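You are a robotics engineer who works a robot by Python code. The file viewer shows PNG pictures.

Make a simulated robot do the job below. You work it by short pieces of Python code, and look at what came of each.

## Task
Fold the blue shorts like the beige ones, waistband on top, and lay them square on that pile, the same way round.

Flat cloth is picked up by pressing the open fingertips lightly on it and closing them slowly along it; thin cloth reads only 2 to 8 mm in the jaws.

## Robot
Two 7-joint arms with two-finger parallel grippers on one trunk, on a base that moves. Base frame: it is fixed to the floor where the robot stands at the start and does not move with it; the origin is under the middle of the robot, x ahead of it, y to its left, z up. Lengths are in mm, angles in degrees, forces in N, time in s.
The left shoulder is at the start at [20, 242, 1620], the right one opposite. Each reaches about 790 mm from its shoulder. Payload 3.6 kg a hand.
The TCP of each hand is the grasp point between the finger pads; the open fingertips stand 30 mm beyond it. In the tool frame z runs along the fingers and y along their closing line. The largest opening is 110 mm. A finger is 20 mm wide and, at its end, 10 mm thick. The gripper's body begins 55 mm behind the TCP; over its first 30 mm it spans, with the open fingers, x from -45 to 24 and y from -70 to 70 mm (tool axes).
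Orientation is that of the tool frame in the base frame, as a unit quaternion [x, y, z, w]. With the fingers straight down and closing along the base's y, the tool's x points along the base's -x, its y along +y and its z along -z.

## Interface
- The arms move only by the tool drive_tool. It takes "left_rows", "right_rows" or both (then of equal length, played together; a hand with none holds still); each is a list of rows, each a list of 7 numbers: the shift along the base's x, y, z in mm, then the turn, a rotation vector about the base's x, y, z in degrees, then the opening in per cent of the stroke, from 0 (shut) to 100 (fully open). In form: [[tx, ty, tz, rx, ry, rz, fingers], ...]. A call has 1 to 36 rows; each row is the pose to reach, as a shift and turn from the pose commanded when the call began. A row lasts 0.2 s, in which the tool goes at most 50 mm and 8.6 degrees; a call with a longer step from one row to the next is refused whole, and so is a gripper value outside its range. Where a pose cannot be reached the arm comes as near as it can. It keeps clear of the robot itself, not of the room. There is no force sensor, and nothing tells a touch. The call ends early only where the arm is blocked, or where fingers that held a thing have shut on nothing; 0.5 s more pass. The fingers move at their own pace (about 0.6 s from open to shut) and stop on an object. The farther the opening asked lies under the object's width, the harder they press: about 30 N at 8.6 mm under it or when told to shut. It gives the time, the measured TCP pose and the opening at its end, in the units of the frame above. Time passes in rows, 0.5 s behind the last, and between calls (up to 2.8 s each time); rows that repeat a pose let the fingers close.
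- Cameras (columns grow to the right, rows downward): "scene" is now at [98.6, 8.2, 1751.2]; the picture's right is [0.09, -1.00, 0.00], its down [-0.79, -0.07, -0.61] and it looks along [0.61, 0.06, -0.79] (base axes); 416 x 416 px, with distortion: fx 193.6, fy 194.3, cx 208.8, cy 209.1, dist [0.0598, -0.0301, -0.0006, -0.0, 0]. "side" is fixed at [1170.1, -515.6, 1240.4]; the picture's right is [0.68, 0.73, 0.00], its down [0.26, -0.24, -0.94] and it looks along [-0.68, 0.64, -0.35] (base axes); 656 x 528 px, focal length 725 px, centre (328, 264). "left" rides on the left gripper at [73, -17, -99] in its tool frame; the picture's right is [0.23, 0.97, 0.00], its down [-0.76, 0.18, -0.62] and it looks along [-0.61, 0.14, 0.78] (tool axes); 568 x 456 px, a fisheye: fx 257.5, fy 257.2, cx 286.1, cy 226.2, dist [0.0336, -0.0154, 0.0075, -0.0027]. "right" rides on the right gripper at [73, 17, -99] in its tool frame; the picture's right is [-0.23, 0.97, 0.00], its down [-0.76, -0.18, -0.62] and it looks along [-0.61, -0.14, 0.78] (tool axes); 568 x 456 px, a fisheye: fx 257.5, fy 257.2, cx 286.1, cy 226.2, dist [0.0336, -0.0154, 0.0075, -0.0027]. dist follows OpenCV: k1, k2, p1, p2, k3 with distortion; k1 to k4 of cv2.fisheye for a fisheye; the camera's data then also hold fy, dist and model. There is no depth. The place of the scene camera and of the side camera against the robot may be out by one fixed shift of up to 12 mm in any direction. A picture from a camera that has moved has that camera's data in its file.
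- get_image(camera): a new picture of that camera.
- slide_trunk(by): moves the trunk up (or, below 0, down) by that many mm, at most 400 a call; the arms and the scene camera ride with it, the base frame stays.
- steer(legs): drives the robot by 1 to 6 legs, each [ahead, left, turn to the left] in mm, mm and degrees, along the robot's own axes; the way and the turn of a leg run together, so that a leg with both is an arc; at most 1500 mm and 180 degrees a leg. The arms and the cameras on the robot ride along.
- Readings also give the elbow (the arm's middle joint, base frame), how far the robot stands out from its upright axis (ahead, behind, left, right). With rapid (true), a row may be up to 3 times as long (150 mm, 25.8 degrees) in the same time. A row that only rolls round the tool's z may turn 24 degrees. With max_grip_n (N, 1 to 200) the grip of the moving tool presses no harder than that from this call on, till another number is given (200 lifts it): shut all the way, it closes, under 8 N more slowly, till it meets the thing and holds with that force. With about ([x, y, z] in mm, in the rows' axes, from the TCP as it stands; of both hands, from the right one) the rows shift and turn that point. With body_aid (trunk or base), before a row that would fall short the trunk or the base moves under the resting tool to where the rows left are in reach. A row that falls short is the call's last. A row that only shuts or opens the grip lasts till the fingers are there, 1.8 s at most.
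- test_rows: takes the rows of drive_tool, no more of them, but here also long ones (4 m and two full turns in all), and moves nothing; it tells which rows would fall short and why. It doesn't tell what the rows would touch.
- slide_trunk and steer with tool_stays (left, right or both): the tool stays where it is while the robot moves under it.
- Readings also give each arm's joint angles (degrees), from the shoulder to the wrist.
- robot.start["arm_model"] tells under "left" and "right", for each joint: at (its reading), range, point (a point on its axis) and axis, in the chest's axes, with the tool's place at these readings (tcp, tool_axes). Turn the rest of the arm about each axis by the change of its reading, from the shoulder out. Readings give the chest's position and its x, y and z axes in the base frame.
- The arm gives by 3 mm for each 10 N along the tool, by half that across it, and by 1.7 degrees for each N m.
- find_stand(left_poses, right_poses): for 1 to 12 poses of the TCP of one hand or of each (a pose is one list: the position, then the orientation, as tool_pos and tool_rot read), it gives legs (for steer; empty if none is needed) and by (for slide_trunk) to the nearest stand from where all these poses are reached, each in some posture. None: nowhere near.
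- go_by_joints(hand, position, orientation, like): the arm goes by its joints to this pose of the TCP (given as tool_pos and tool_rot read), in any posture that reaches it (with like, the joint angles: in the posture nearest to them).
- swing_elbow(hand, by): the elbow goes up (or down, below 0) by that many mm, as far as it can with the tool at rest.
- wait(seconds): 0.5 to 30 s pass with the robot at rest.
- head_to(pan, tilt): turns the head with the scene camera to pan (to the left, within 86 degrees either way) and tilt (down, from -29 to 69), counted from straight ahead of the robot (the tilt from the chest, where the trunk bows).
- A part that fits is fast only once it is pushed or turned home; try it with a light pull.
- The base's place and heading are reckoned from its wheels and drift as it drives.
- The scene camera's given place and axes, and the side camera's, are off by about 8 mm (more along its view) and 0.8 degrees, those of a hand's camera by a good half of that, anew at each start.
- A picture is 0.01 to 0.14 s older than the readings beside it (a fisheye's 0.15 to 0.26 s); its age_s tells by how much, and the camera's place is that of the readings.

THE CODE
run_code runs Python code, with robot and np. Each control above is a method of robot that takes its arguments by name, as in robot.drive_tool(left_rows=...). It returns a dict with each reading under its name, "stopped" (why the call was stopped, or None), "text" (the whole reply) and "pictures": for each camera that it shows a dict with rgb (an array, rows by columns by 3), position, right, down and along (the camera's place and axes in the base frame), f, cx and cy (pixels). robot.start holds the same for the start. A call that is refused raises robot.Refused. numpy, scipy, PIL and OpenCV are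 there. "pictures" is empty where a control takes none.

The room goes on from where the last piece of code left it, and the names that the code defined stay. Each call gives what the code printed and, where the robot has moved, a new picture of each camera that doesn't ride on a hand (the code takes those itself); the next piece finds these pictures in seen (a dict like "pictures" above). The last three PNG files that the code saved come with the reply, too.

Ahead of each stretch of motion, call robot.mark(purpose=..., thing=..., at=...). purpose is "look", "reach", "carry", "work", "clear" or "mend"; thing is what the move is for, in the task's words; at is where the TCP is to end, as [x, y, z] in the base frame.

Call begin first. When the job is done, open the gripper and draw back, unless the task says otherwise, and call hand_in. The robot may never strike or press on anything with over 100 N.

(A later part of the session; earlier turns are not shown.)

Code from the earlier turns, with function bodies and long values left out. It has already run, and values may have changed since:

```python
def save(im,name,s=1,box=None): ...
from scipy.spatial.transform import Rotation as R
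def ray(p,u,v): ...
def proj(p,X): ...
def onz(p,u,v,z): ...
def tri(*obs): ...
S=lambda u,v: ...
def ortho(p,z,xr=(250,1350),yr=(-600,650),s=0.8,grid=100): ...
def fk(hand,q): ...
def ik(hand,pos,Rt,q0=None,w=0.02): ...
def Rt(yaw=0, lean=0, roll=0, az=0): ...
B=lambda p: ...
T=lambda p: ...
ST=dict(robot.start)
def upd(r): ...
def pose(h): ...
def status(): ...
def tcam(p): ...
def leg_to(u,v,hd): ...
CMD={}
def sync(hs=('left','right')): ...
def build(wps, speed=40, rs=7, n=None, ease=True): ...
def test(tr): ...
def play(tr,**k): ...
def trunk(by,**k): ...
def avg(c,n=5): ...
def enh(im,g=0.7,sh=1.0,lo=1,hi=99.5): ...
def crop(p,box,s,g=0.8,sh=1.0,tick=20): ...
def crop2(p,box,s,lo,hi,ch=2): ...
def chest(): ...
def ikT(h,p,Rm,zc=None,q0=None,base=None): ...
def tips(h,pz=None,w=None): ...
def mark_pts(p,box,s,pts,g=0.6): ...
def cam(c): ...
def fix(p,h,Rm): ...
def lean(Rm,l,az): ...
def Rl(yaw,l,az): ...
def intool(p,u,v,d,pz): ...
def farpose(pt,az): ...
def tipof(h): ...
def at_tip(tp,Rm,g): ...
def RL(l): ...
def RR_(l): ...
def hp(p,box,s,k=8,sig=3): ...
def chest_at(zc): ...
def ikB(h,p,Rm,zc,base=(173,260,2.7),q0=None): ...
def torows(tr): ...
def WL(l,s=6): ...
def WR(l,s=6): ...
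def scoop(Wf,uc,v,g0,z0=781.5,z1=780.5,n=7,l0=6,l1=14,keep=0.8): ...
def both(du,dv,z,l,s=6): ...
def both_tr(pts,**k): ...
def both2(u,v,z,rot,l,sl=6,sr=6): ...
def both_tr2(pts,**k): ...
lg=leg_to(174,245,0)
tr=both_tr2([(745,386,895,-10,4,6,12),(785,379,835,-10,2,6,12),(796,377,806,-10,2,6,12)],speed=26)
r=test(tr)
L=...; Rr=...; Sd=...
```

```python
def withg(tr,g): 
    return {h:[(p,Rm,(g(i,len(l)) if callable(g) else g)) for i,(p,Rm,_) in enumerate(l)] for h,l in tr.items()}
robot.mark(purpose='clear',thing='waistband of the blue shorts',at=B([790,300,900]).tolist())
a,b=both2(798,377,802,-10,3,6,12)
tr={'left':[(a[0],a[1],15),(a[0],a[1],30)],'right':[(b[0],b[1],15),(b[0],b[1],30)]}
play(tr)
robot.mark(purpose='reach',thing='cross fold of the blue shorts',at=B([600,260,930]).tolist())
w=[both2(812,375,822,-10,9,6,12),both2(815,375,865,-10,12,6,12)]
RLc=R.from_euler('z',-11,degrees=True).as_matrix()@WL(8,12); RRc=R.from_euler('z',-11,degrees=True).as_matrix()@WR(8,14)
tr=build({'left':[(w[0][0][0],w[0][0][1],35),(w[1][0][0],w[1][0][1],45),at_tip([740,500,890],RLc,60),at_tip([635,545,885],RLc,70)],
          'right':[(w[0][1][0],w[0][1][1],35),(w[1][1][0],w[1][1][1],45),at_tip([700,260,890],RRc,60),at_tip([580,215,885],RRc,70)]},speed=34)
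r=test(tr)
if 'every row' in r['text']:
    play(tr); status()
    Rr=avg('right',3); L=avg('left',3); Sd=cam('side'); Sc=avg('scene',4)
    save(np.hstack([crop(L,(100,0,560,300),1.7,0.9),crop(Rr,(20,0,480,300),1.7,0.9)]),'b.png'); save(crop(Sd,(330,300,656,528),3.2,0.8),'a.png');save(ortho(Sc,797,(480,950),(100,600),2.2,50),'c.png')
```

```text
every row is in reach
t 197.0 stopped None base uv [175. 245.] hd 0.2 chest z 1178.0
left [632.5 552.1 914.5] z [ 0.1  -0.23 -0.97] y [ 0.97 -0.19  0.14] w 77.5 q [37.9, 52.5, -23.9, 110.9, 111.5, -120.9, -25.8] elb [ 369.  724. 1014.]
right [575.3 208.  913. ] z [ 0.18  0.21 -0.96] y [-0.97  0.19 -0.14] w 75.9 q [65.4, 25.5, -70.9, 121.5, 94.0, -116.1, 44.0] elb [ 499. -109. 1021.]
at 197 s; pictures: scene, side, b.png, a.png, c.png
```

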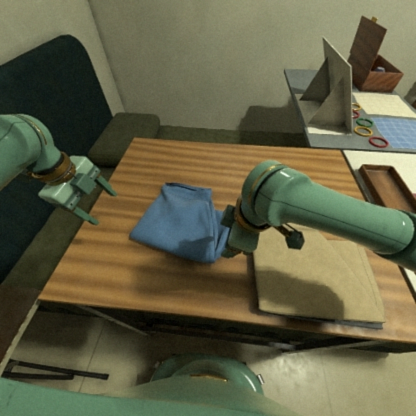

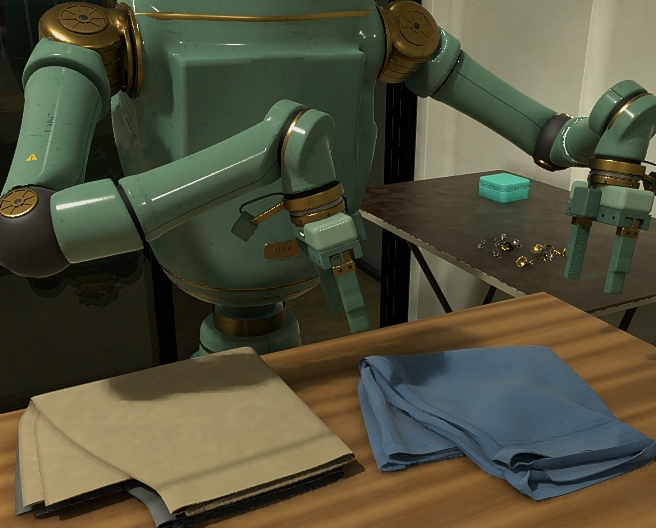

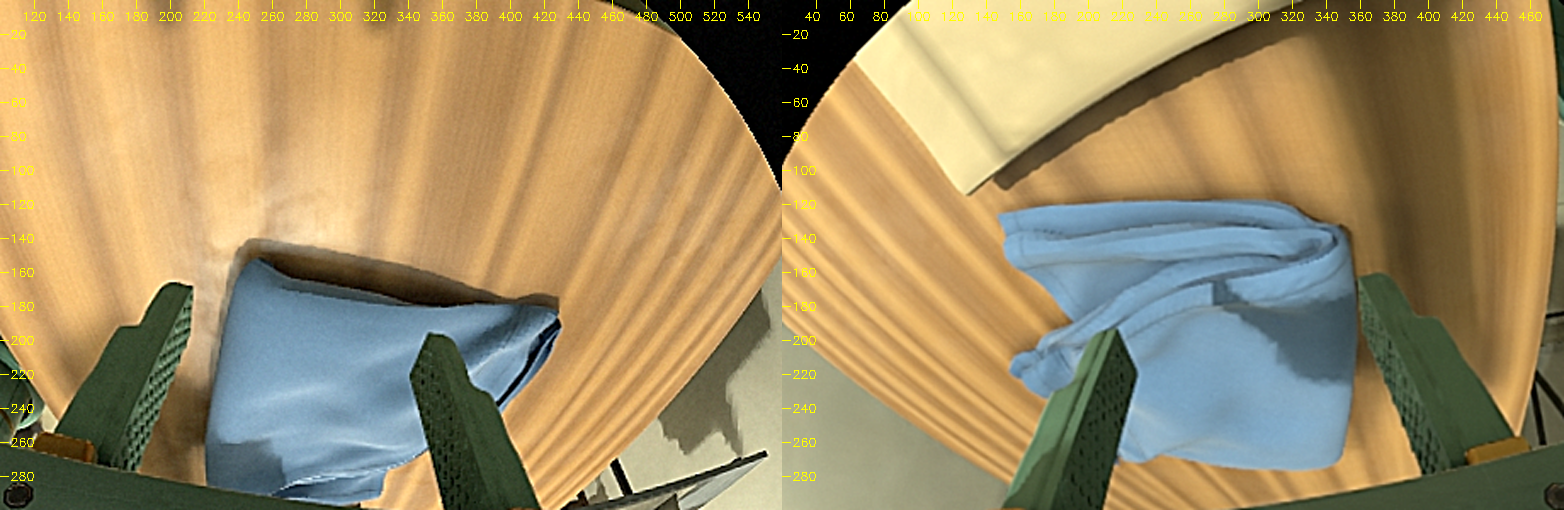

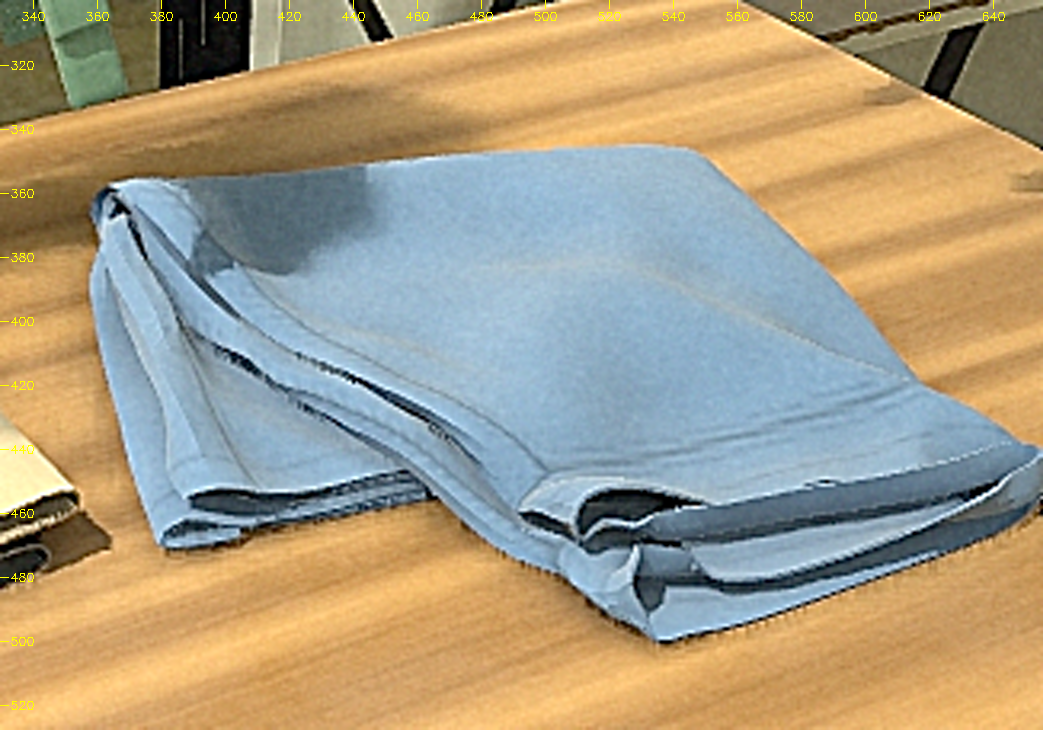

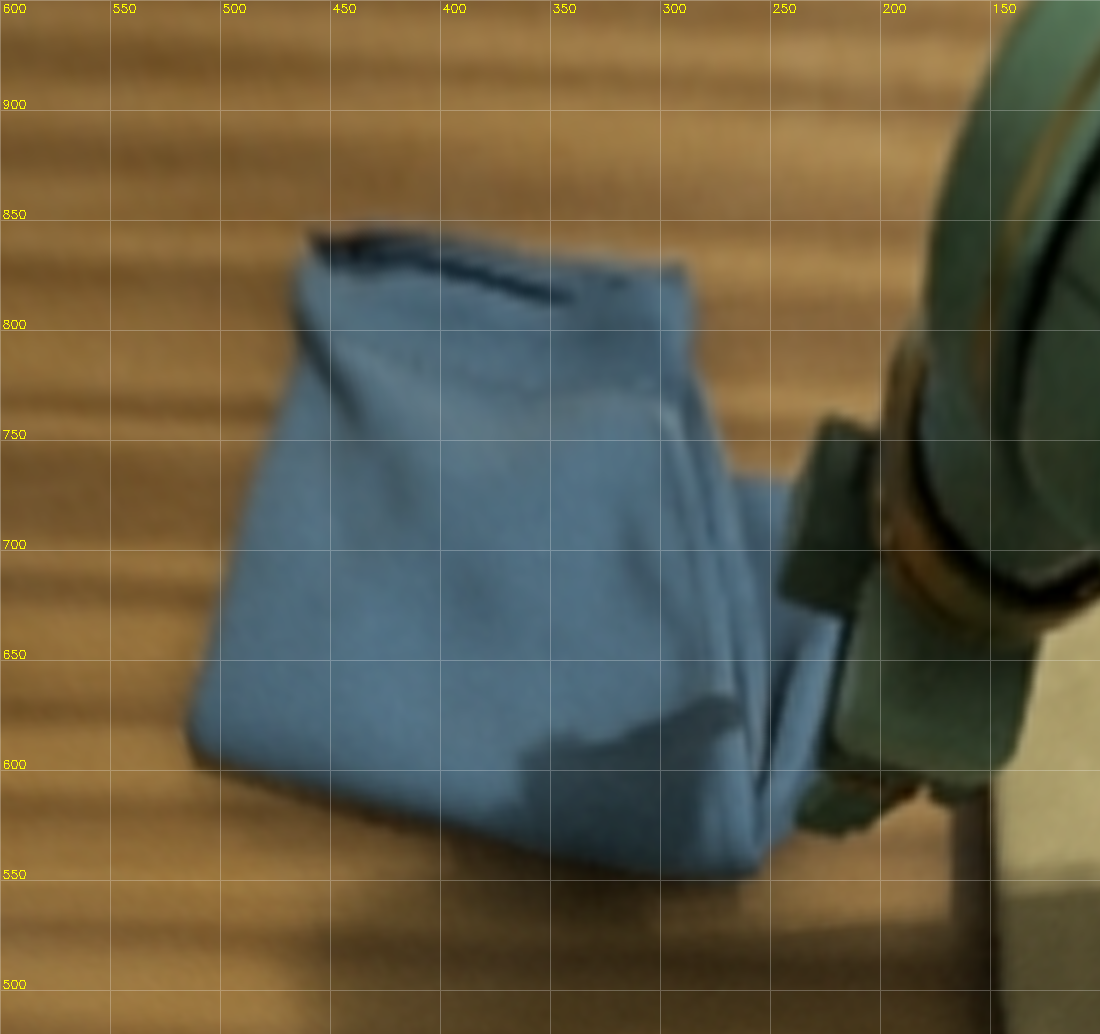

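```python
P10={'scene':Sc,'side':Sd,'right':Rr,'left':L}
save(np.hstack([ortho(L,792,(520,760),(400,560),4,20),ortho(Rr,790,(500,740),(170,330),4,20)]),'a.png')
save(ortho(Rr,807,(420,780),(-20,260),2.5,50),'b.png')
print('pile far-left',tri((Rr,129,114),(Sd,355,455-7)))
print('crease left top',tri((L,250,153),(Sd,545,346-7)))
print('crease right',tri((Rr,345,133),(Sd,362,360-7)))
print('waist left',tri((L,429,188),(Sd,653,440-7)))
print('waist right',tri((Rr,155,220),(Sd,536,499-7)))
```

```text
pile far-left (array([715.8, 145.9, 802.1]), [1.3, 1.3])
crease left top (array([608.3, 506. , 794.9]), [7.3, 7.3])
crease right (array([549.4, 242.4, 808.4]), [4.9, 4.9])
waist left (array([826.5, 457.3, 794.4]), [3.5, 3.5])
waist right (array([835.3, 286.2, 786.5]), [3.7, 3.7])
at 197 s; pictures: a.png, b.png
```

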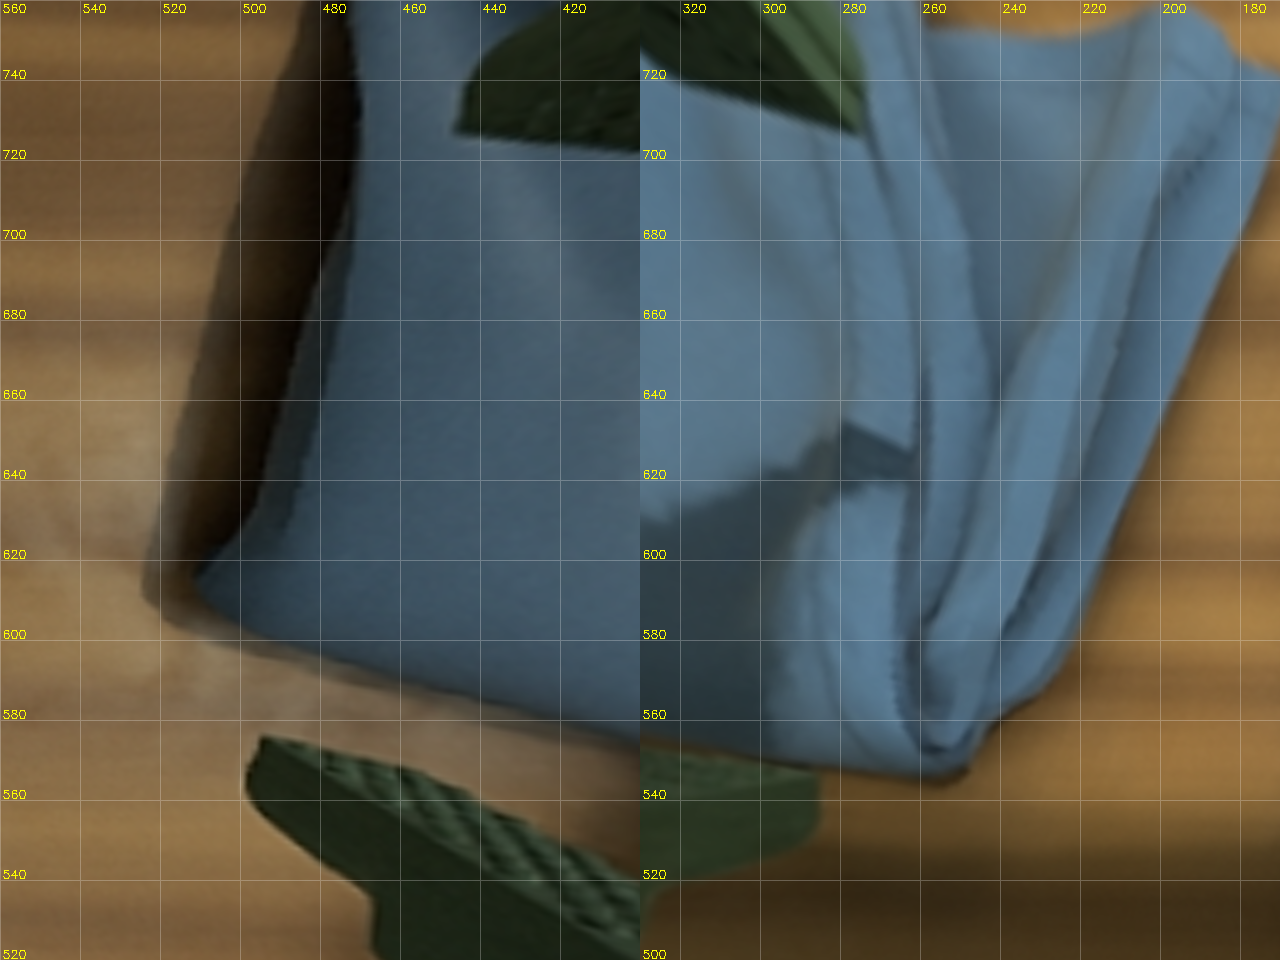

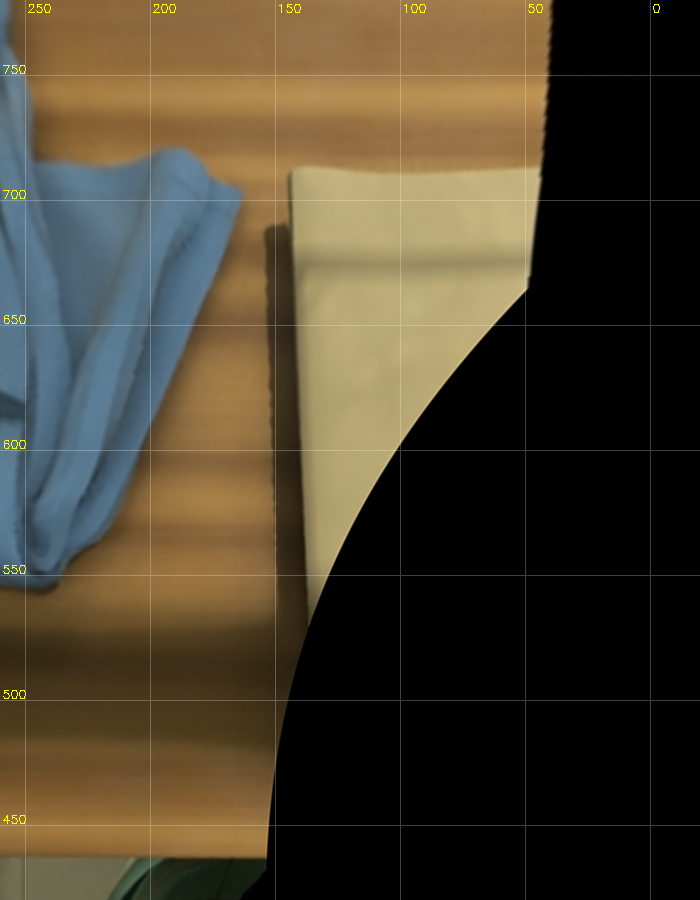

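```python
def Rz_(a): return R.from_euler('z',a,degrees=True).as_matrix()
GLc=np.array([592,472.]); GRc=np.array([547.5,279.]); aL,aR=-13,-9
eL=np.array([np.cos(np.radians(aL)),np.sin(np.radians(aL))]); eR=np.array([np.cos(np.radians(aR)),np.sin(np.radians(aR))])
def gp(c,e,d,z,Rm,g): return at_tip([*(c+d*e),z],Rm,g)
FL=lambda l: Rz_(aL)@WL(l,6); FR=lambda l: Rz_(aR)@WR(l,6)
robot.mark(purpose='reach',thing='cross fold of the blue shorts',at=B([562,270,815]).tolist())
tr=build({'left':[gp(GLc,eL,20,850,FL(9),54),gp(GLc,eL,20,803,FL(9),50)],'right':[gp(GRc,eR,20,850,FR(9),54),gp(GRc,eR,20,803,FR(9),50)]},speed=30)
r=test(tr)
if 'every row' in r['text']:
    play(tr); status()
    Rr=avg('right',3); L=avg('left',3)
    save(np.hstack([crop(L,(170,70,400,290),3,0.9),crop(Rr,(170,70,400,290),3,0.9)]),'b.png')
```

```text
every row is in reach
t 198.6 stopped None base uv [175. 245.] hd 0.2 chest z 1178.8
left [607.6 471.9 832. ] z [ 0.13 -0.14 -0.98] y [ 0.96 -0.23  0.16] w 55.8 q [30.3, 40.5, -32.9, 115.7, 87.8, -117.7, -21.1] elb [362. 674. 955.]
right [562.8 273.6 831.7] z [ 0.17  0.08 -0.98] y [-0.98  0.15 -0.16] w 56.1 q [61.2, 10.4, -81.4, 104.8, 83.0, -116.0, 44.5] elb [499. -28. 989.]
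at 199 s; pictures: scene, side, b.png
```

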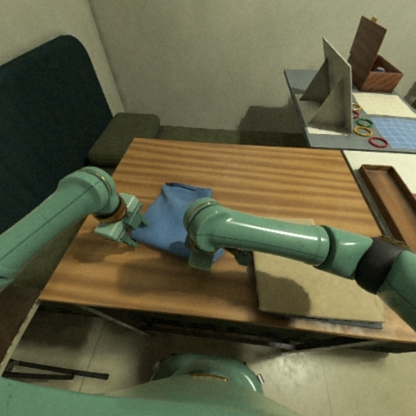

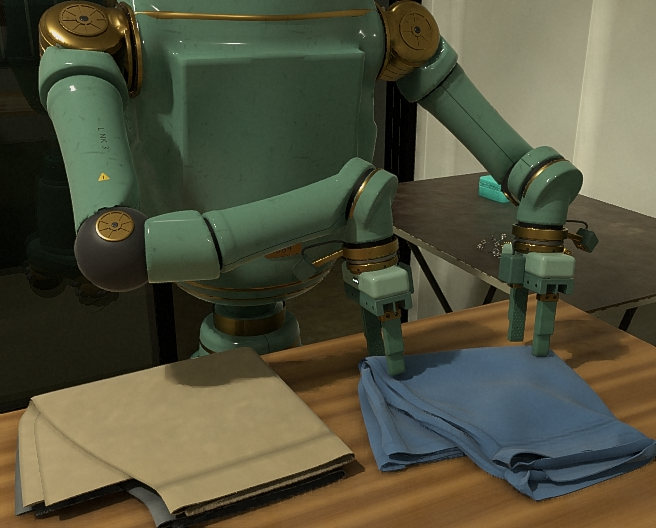

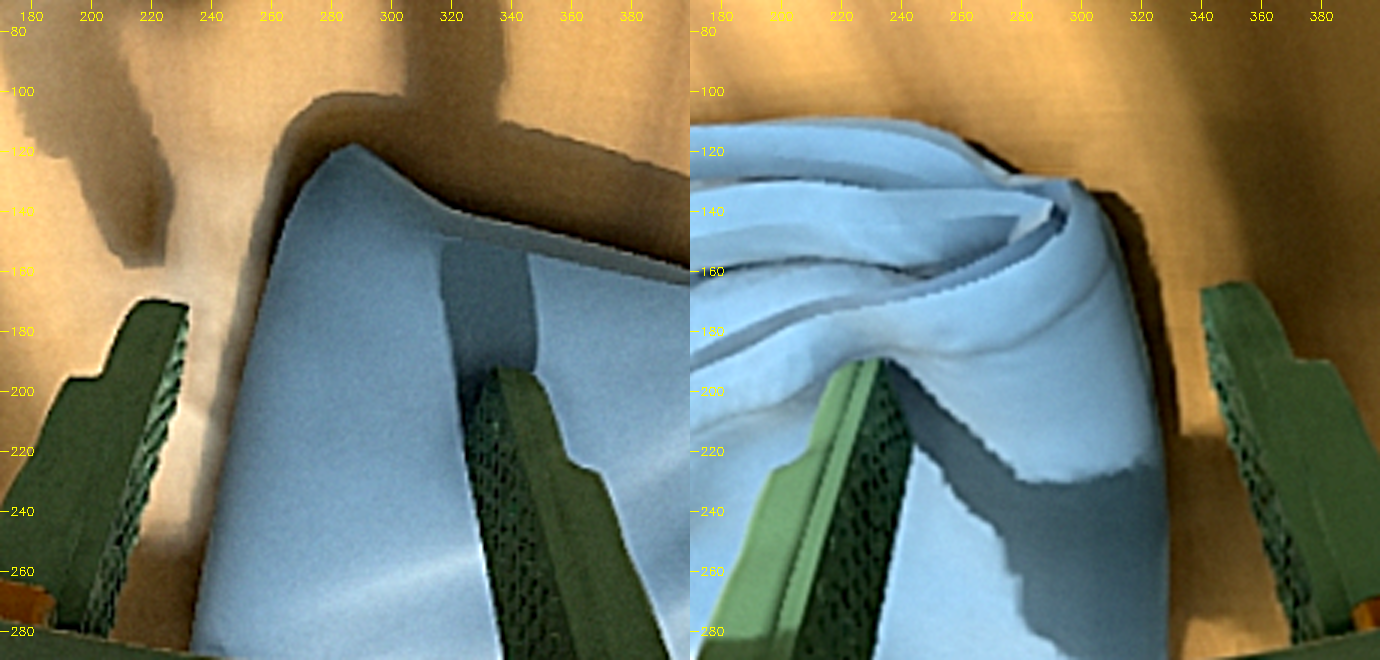

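```python
def scoop2(c,e,F,g0=50,n=7):
    rows=[gp(c,e,20,792,F(9),g0),gp(c,e,20,783,F(9),g0)]
    for s in np.linspace(0,1,n+1)[1:]:
        k=min(1,s/0.8)
        rows.append(gp(c,e,20+17*k,783,F(9+11*k**1.5),g0*(1-s)))
    return rows+[rows[-1]]
tr={'left':scoop2(GLc,eL,FL),'right':scoop2(GRc,eR,FR)}
r=test(tr)
if 'every row' in r['text']:
    play(tr); status()
    print([ (pose(h)[0]-CMD[h][0]).round(1) for h in('left','right')])
    Rr=avg('right',3); L=avg('left',3); Sd=cam('side')
    save(np.hstack([crop(L,(170,70,400,290),3,0.9),crop(Rr,(170,70,400,290),3,0.9)]),'b.png'); save(crop(Sd,(330,290,656,528),3.2,0.8),'a.png')
```

```text
every row is in reach
t 201.4 stopped None base uv [176. 245.] hd 0.2 chest z 1178.6
left [618.4 469.7 816. ] z [ 0.32 -0.18 -0.93] y [ 0.91 -0.21  0.36] w 9.2 q [21.3, 39.0, -27.9, 117.9, 69.6, -101.5, -33.5] elb [327. 669. 936.]
right [571.9 272.2 815.7] z [ 0.36  0.06 -0.93] y [-0.93  0.14 -0.35] w 8.6 q [58.9, 10.4, -85.6, 105.9, 68.1, -114.9, 45.5] elb [491. -27. 977.]
[array([-0.4,  0.7,  5. ]), array([-1.6,  0.5,  4.7])]
at 201 s; pictures: scene, side, b.png, a.png
```

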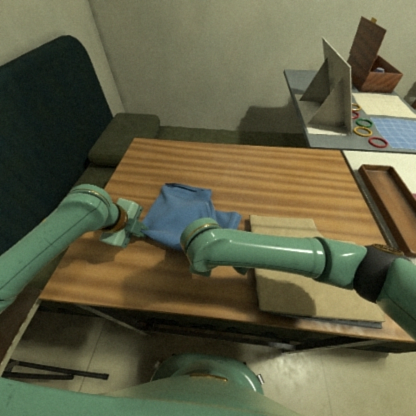

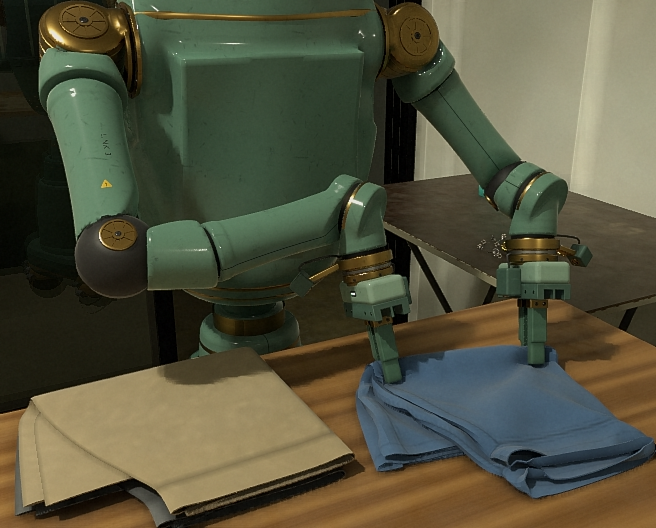

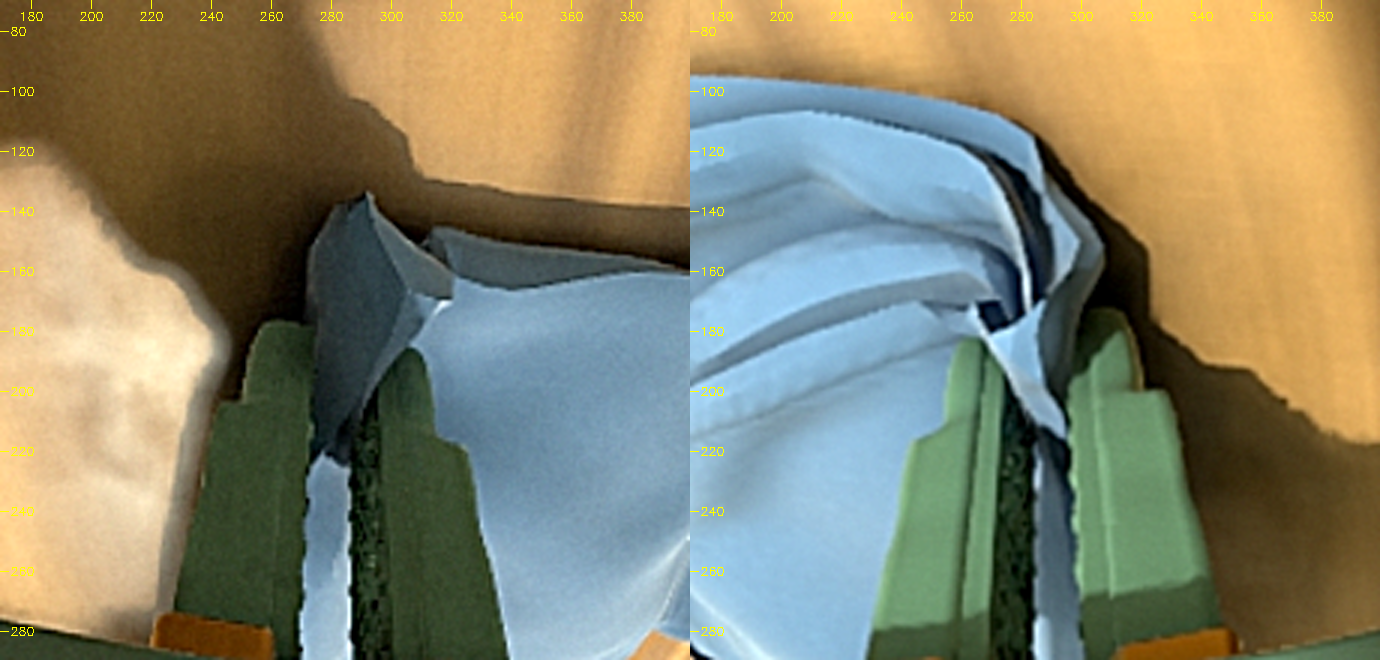

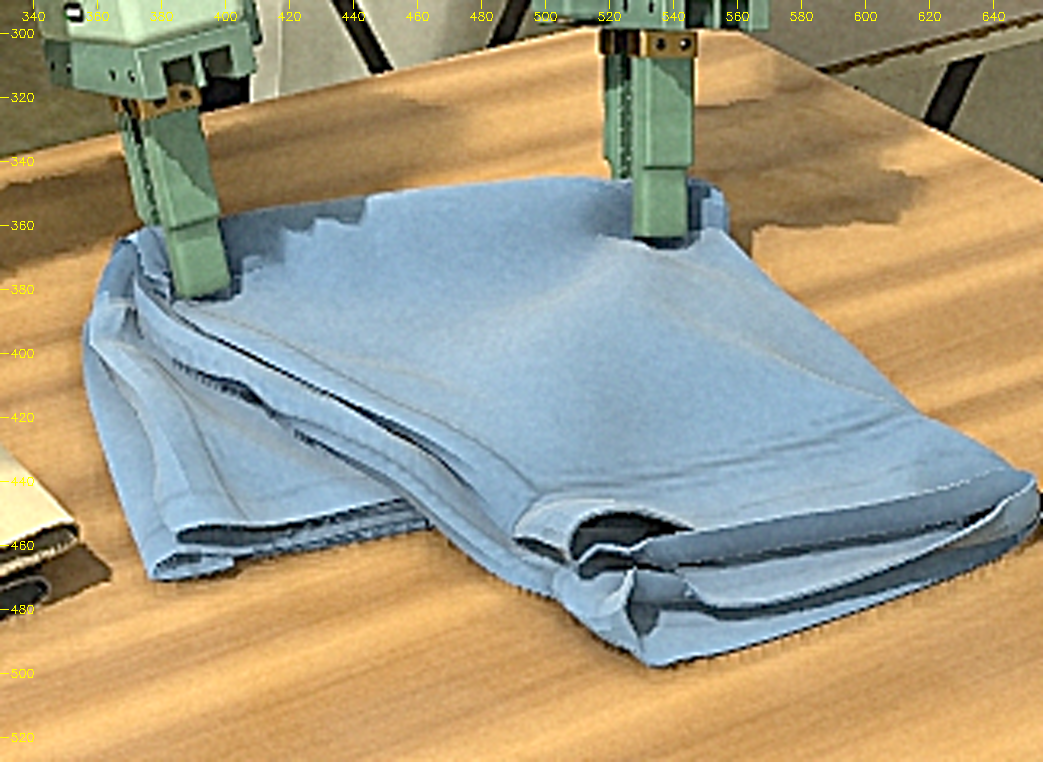

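```python
TL,TR=tipof('left'),tipof('right'); C0=(TL+TR)/2; HW=(TL-TR)/2; print(TL,TR,C0)
def pk(u,v,z,rot,l=20):
    Rz=Rz_(rot); c=np.array([u,v,z],float)
    return at_tip(c+Rz@HW,Rz@FL(l),0), at_tip(c-Rz@HW,Rz@FR(l),0)
def pk_tr(pts,**k):
    w=[pk(*p) for p in pts]; return build({'left':[a for a,b in w],'right':[b for a,b in w]},**k)
robot.mark(purpose='carry',thing='folded blue shorts',at=B([483,-92,854]).tolist())
tr=pk_tr([(C0[0]+4,C0[1]-1,810,0,20),(C0[0]+35,C0[1]-8,870,0,17),(C0[0]+70,C0[1]-16,930,0,14)],speed=24)
r=test(tr)
if 'every row' in r['text']:
    play(tr); print(ST['left_grip_width'],ST['right_grip_width'])
    trunk(150); status()
    Rr=avg('right',2); L=avg('left',2); Sd=cam('side'); Sc=avg('scene',3)
    save(np.hstack([crop(L,(120,0,500,290),2,0.9),crop(Rr,(70,0,450,290),2,0.9)]),'b.png'); save(crop(Sd,(380,100,656,440),3,0.8),'a.png'); save(crop(Sc,(90,120,380,330),3.6,0.8),'c.png')
```

```text
[628.0516924  463.67681099 783.        ] [584.0444686  273.21192479 783.        ] [606.0480805  368.44436789 783.        ]
every row is in reach
8.2 6.9
t 206.3 stopped None base uv [175. 245.] hd 0.2 chest z 1328.5
left [ 692.8  452.  1107.5] z [ 0.22 -0.16 -0.96] y [ 0.94 -0.22  0.25] w 8.2 q [68.2, 42.3, -61.8, 97.2, 103.3, -106.1, -22.3] elb [ 442.  674. 1236.]
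right [ 647.8  254.9 1107. ] z [ 0.25  0.06 -0.97] y [-0.96  0.15 -0.24] w 6.9 q [86.2, 12.0, -88.4, 92.4, 101.1, -101.9, 31.0] elb [ 521.  -36. 1292.]
at 208 s; pictures: scene, side, b.png, a.png, c.png
```

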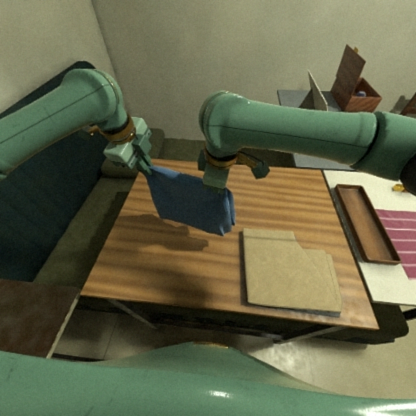

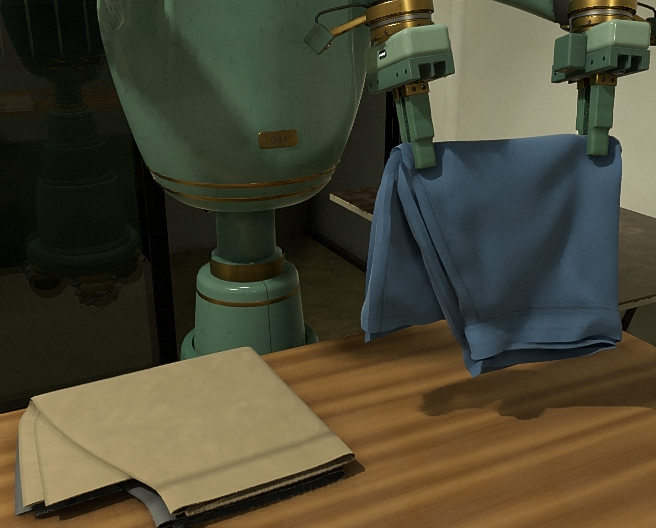

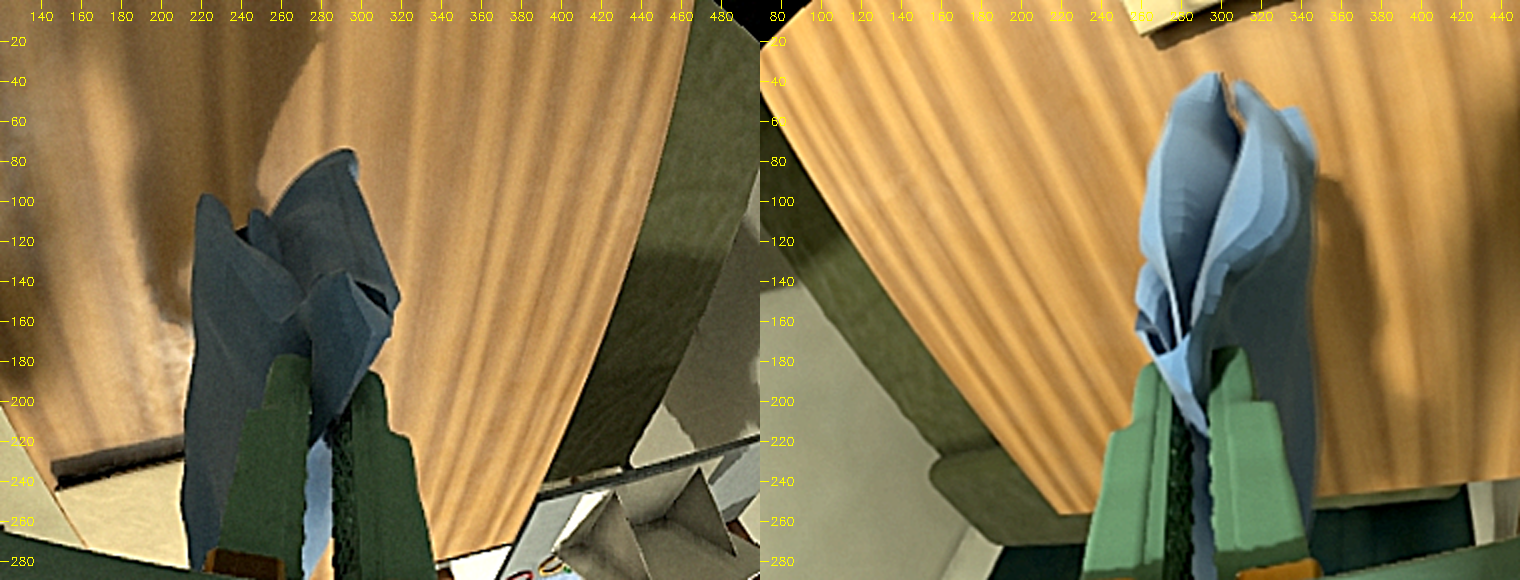

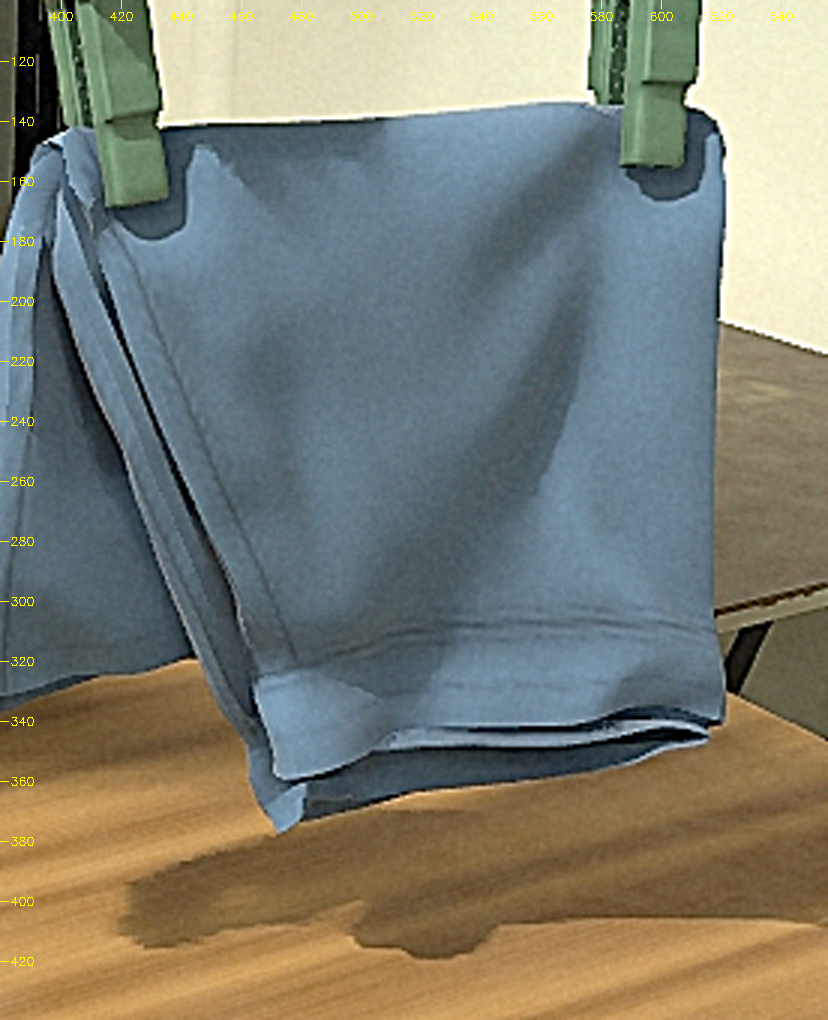

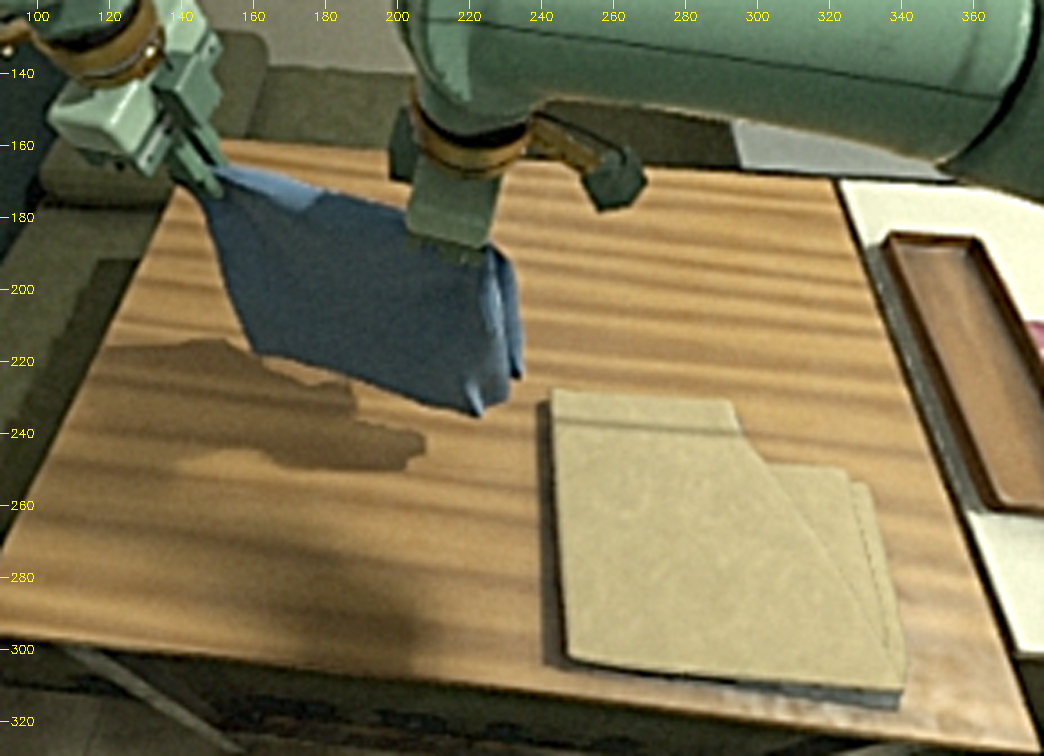

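```python
tr=pk_tr([(700,200,1082,7,20),(745,50,1080,13,27),(755,11,1072,15,29)],speed=30,rs=4)
lay=[(740,11,1030,15,29),(690,11,961,15,26),(600,11,885,15,20),(530,11,843,15,16),(494,11,827,15,14)]
w=[pk(*p) for p in lay]
r=test({'left':tr['left']+[a for a,b in w],'right':tr['right']+[b for a,b in w]})
if 'every row' in r['text']:
    play(tr); status()
    Rr=avg('right',2); L=avg('left',2); Sd=cam('side'); Sc=avg('scene',3)
    save(np.hstack([ortho(L,807,(400,850),(-250,250),1.5,50),ortho(Rr,807,(400,850),(-250,250),1.5,50)]),'b.png'); save(crop(Sd,(0,100,460,528),2.3,0.8),'a.png'); save(ortho(Sc,807,(400,850),(-250,250),1.8,50),'c.png')
```

```text
every row is in reach
t 211.5 stopped None base uv [175. 245.] hd 0.2 chest z 1328.5
left [ 736.1  111.5 1099.1] z [ 0.48 -0.09 -0.87] y [0.88 0.03 0.48] w 8.2 q [76.6, -14.5, -75.4, 53.6, 69.9, -93.0, 4.4] elb [ 497.  379. 1252.]
right [ 744.   -91.6 1098.8] z [ 0.47  0.16 -0.87] y [-0.87 -0.09 -0.48] w 6.9 q [72.4, 57.7, -72.4, 90.9, 92.1, -72.3, -44.1] elb [ 394. -248. 1269.]
at 212 s; pictures: scene, side, b.png, a.png, c.png
```

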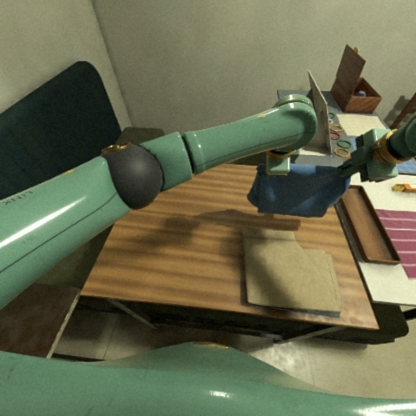

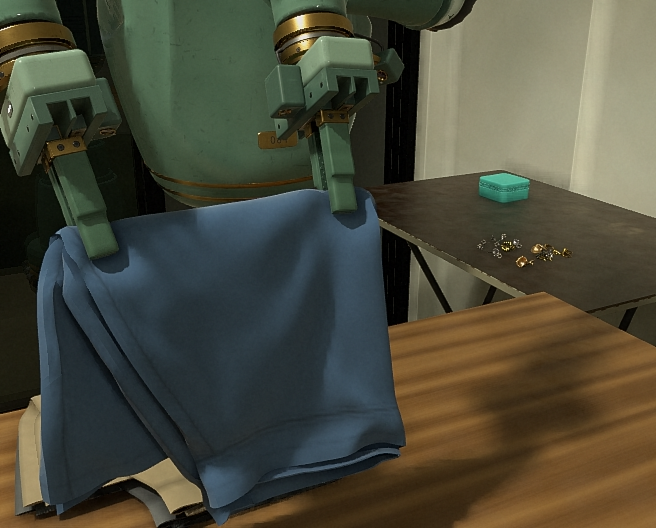

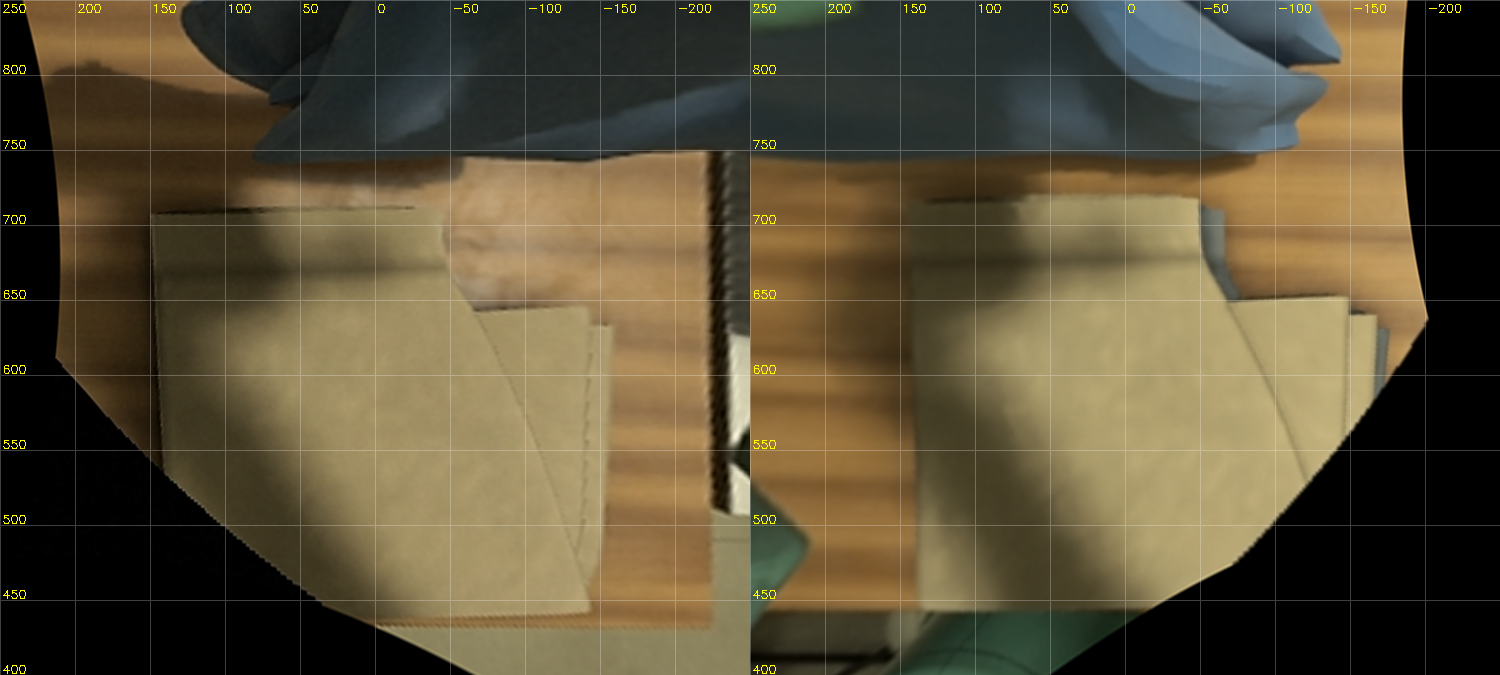

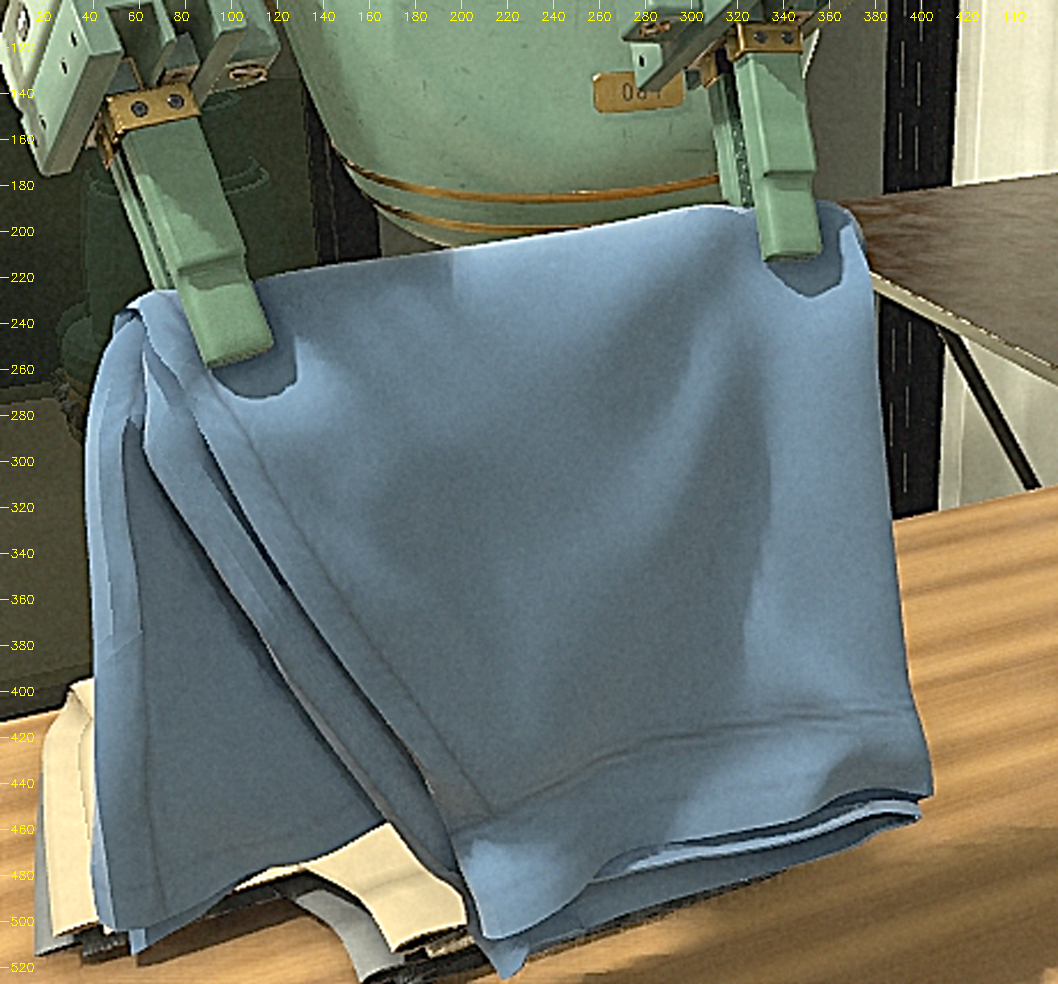

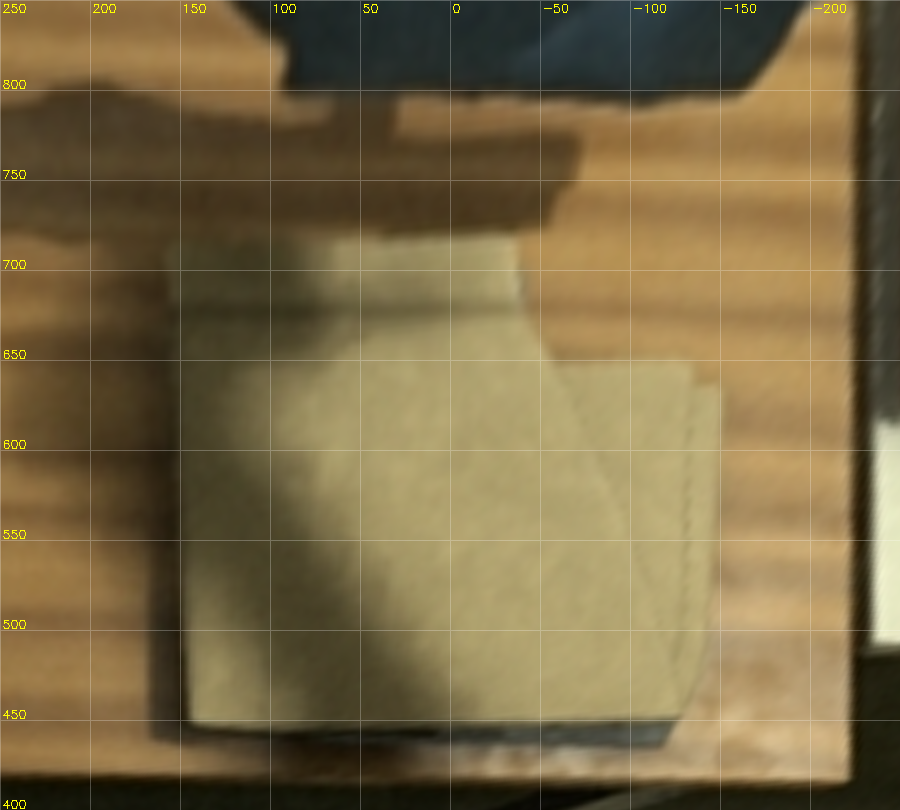

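```python
lay=[(738,12,1030,15,29),(686,11,961,15,26),(592,10,885,15,20),(520,8.5,843,15,16),(484,8,827,15,14)]
robot.mark(purpose='carry',thing='folded blue shorts',at=B(pk(*lay[-1])[1][0]).tolist())
tr=pk_tr(lay,speed=24,rs=4)
r=test(tr)
if 'every row' in r['text']:
    play(tr); status()
    print([ (pose(h)[0]-CMD[h][0]).round(1) for h in('left','right')])
    Rr=avg('right',2); L=avg('left',2); Sd=cam('side'); Sc=avg('scene',3)
    save(np.hstack([crop(L,(120,0,560,290),1.7,0.9),crop(Rr,(20,0,460,290),1.7,0.9)]),'b.png'); save(crop(Sd,(0,250,400,528),2.8,0.8),'a.png'); save(ortho(Sc,820,(400,850),(-250,250),1.8,50),'c.png')
```

```text
every row is in reach
t 215.8 stopped None base uv [176. 245.] hd 0.2 chest z 1328.1
left [471.7 108.8 858.4] z [ 0.25 -0.1  -0.96] y [0.97 0.04 0.25] w 8.2 q [44.3, -8.0, -95.6, 78.0, 55.5, -93.6, 33.1] elb [ 411.  411. 1097.]
right [480.3 -94.  857.9] z [ 0.23  0.14 -0.96] y [-0.96 -0.1  -0.25] w 6.9 q [36.8, 71.6, -85.1, 112.5, 53.0, -47.0, -24.7] elb [ 286. -287. 1224.]
[array([-1.6,  0.3,  2.5]), array([-0.3, -0.4,  2. ])]
at 216 s; pictures: scene, side, b.png, a.png, c.png
```

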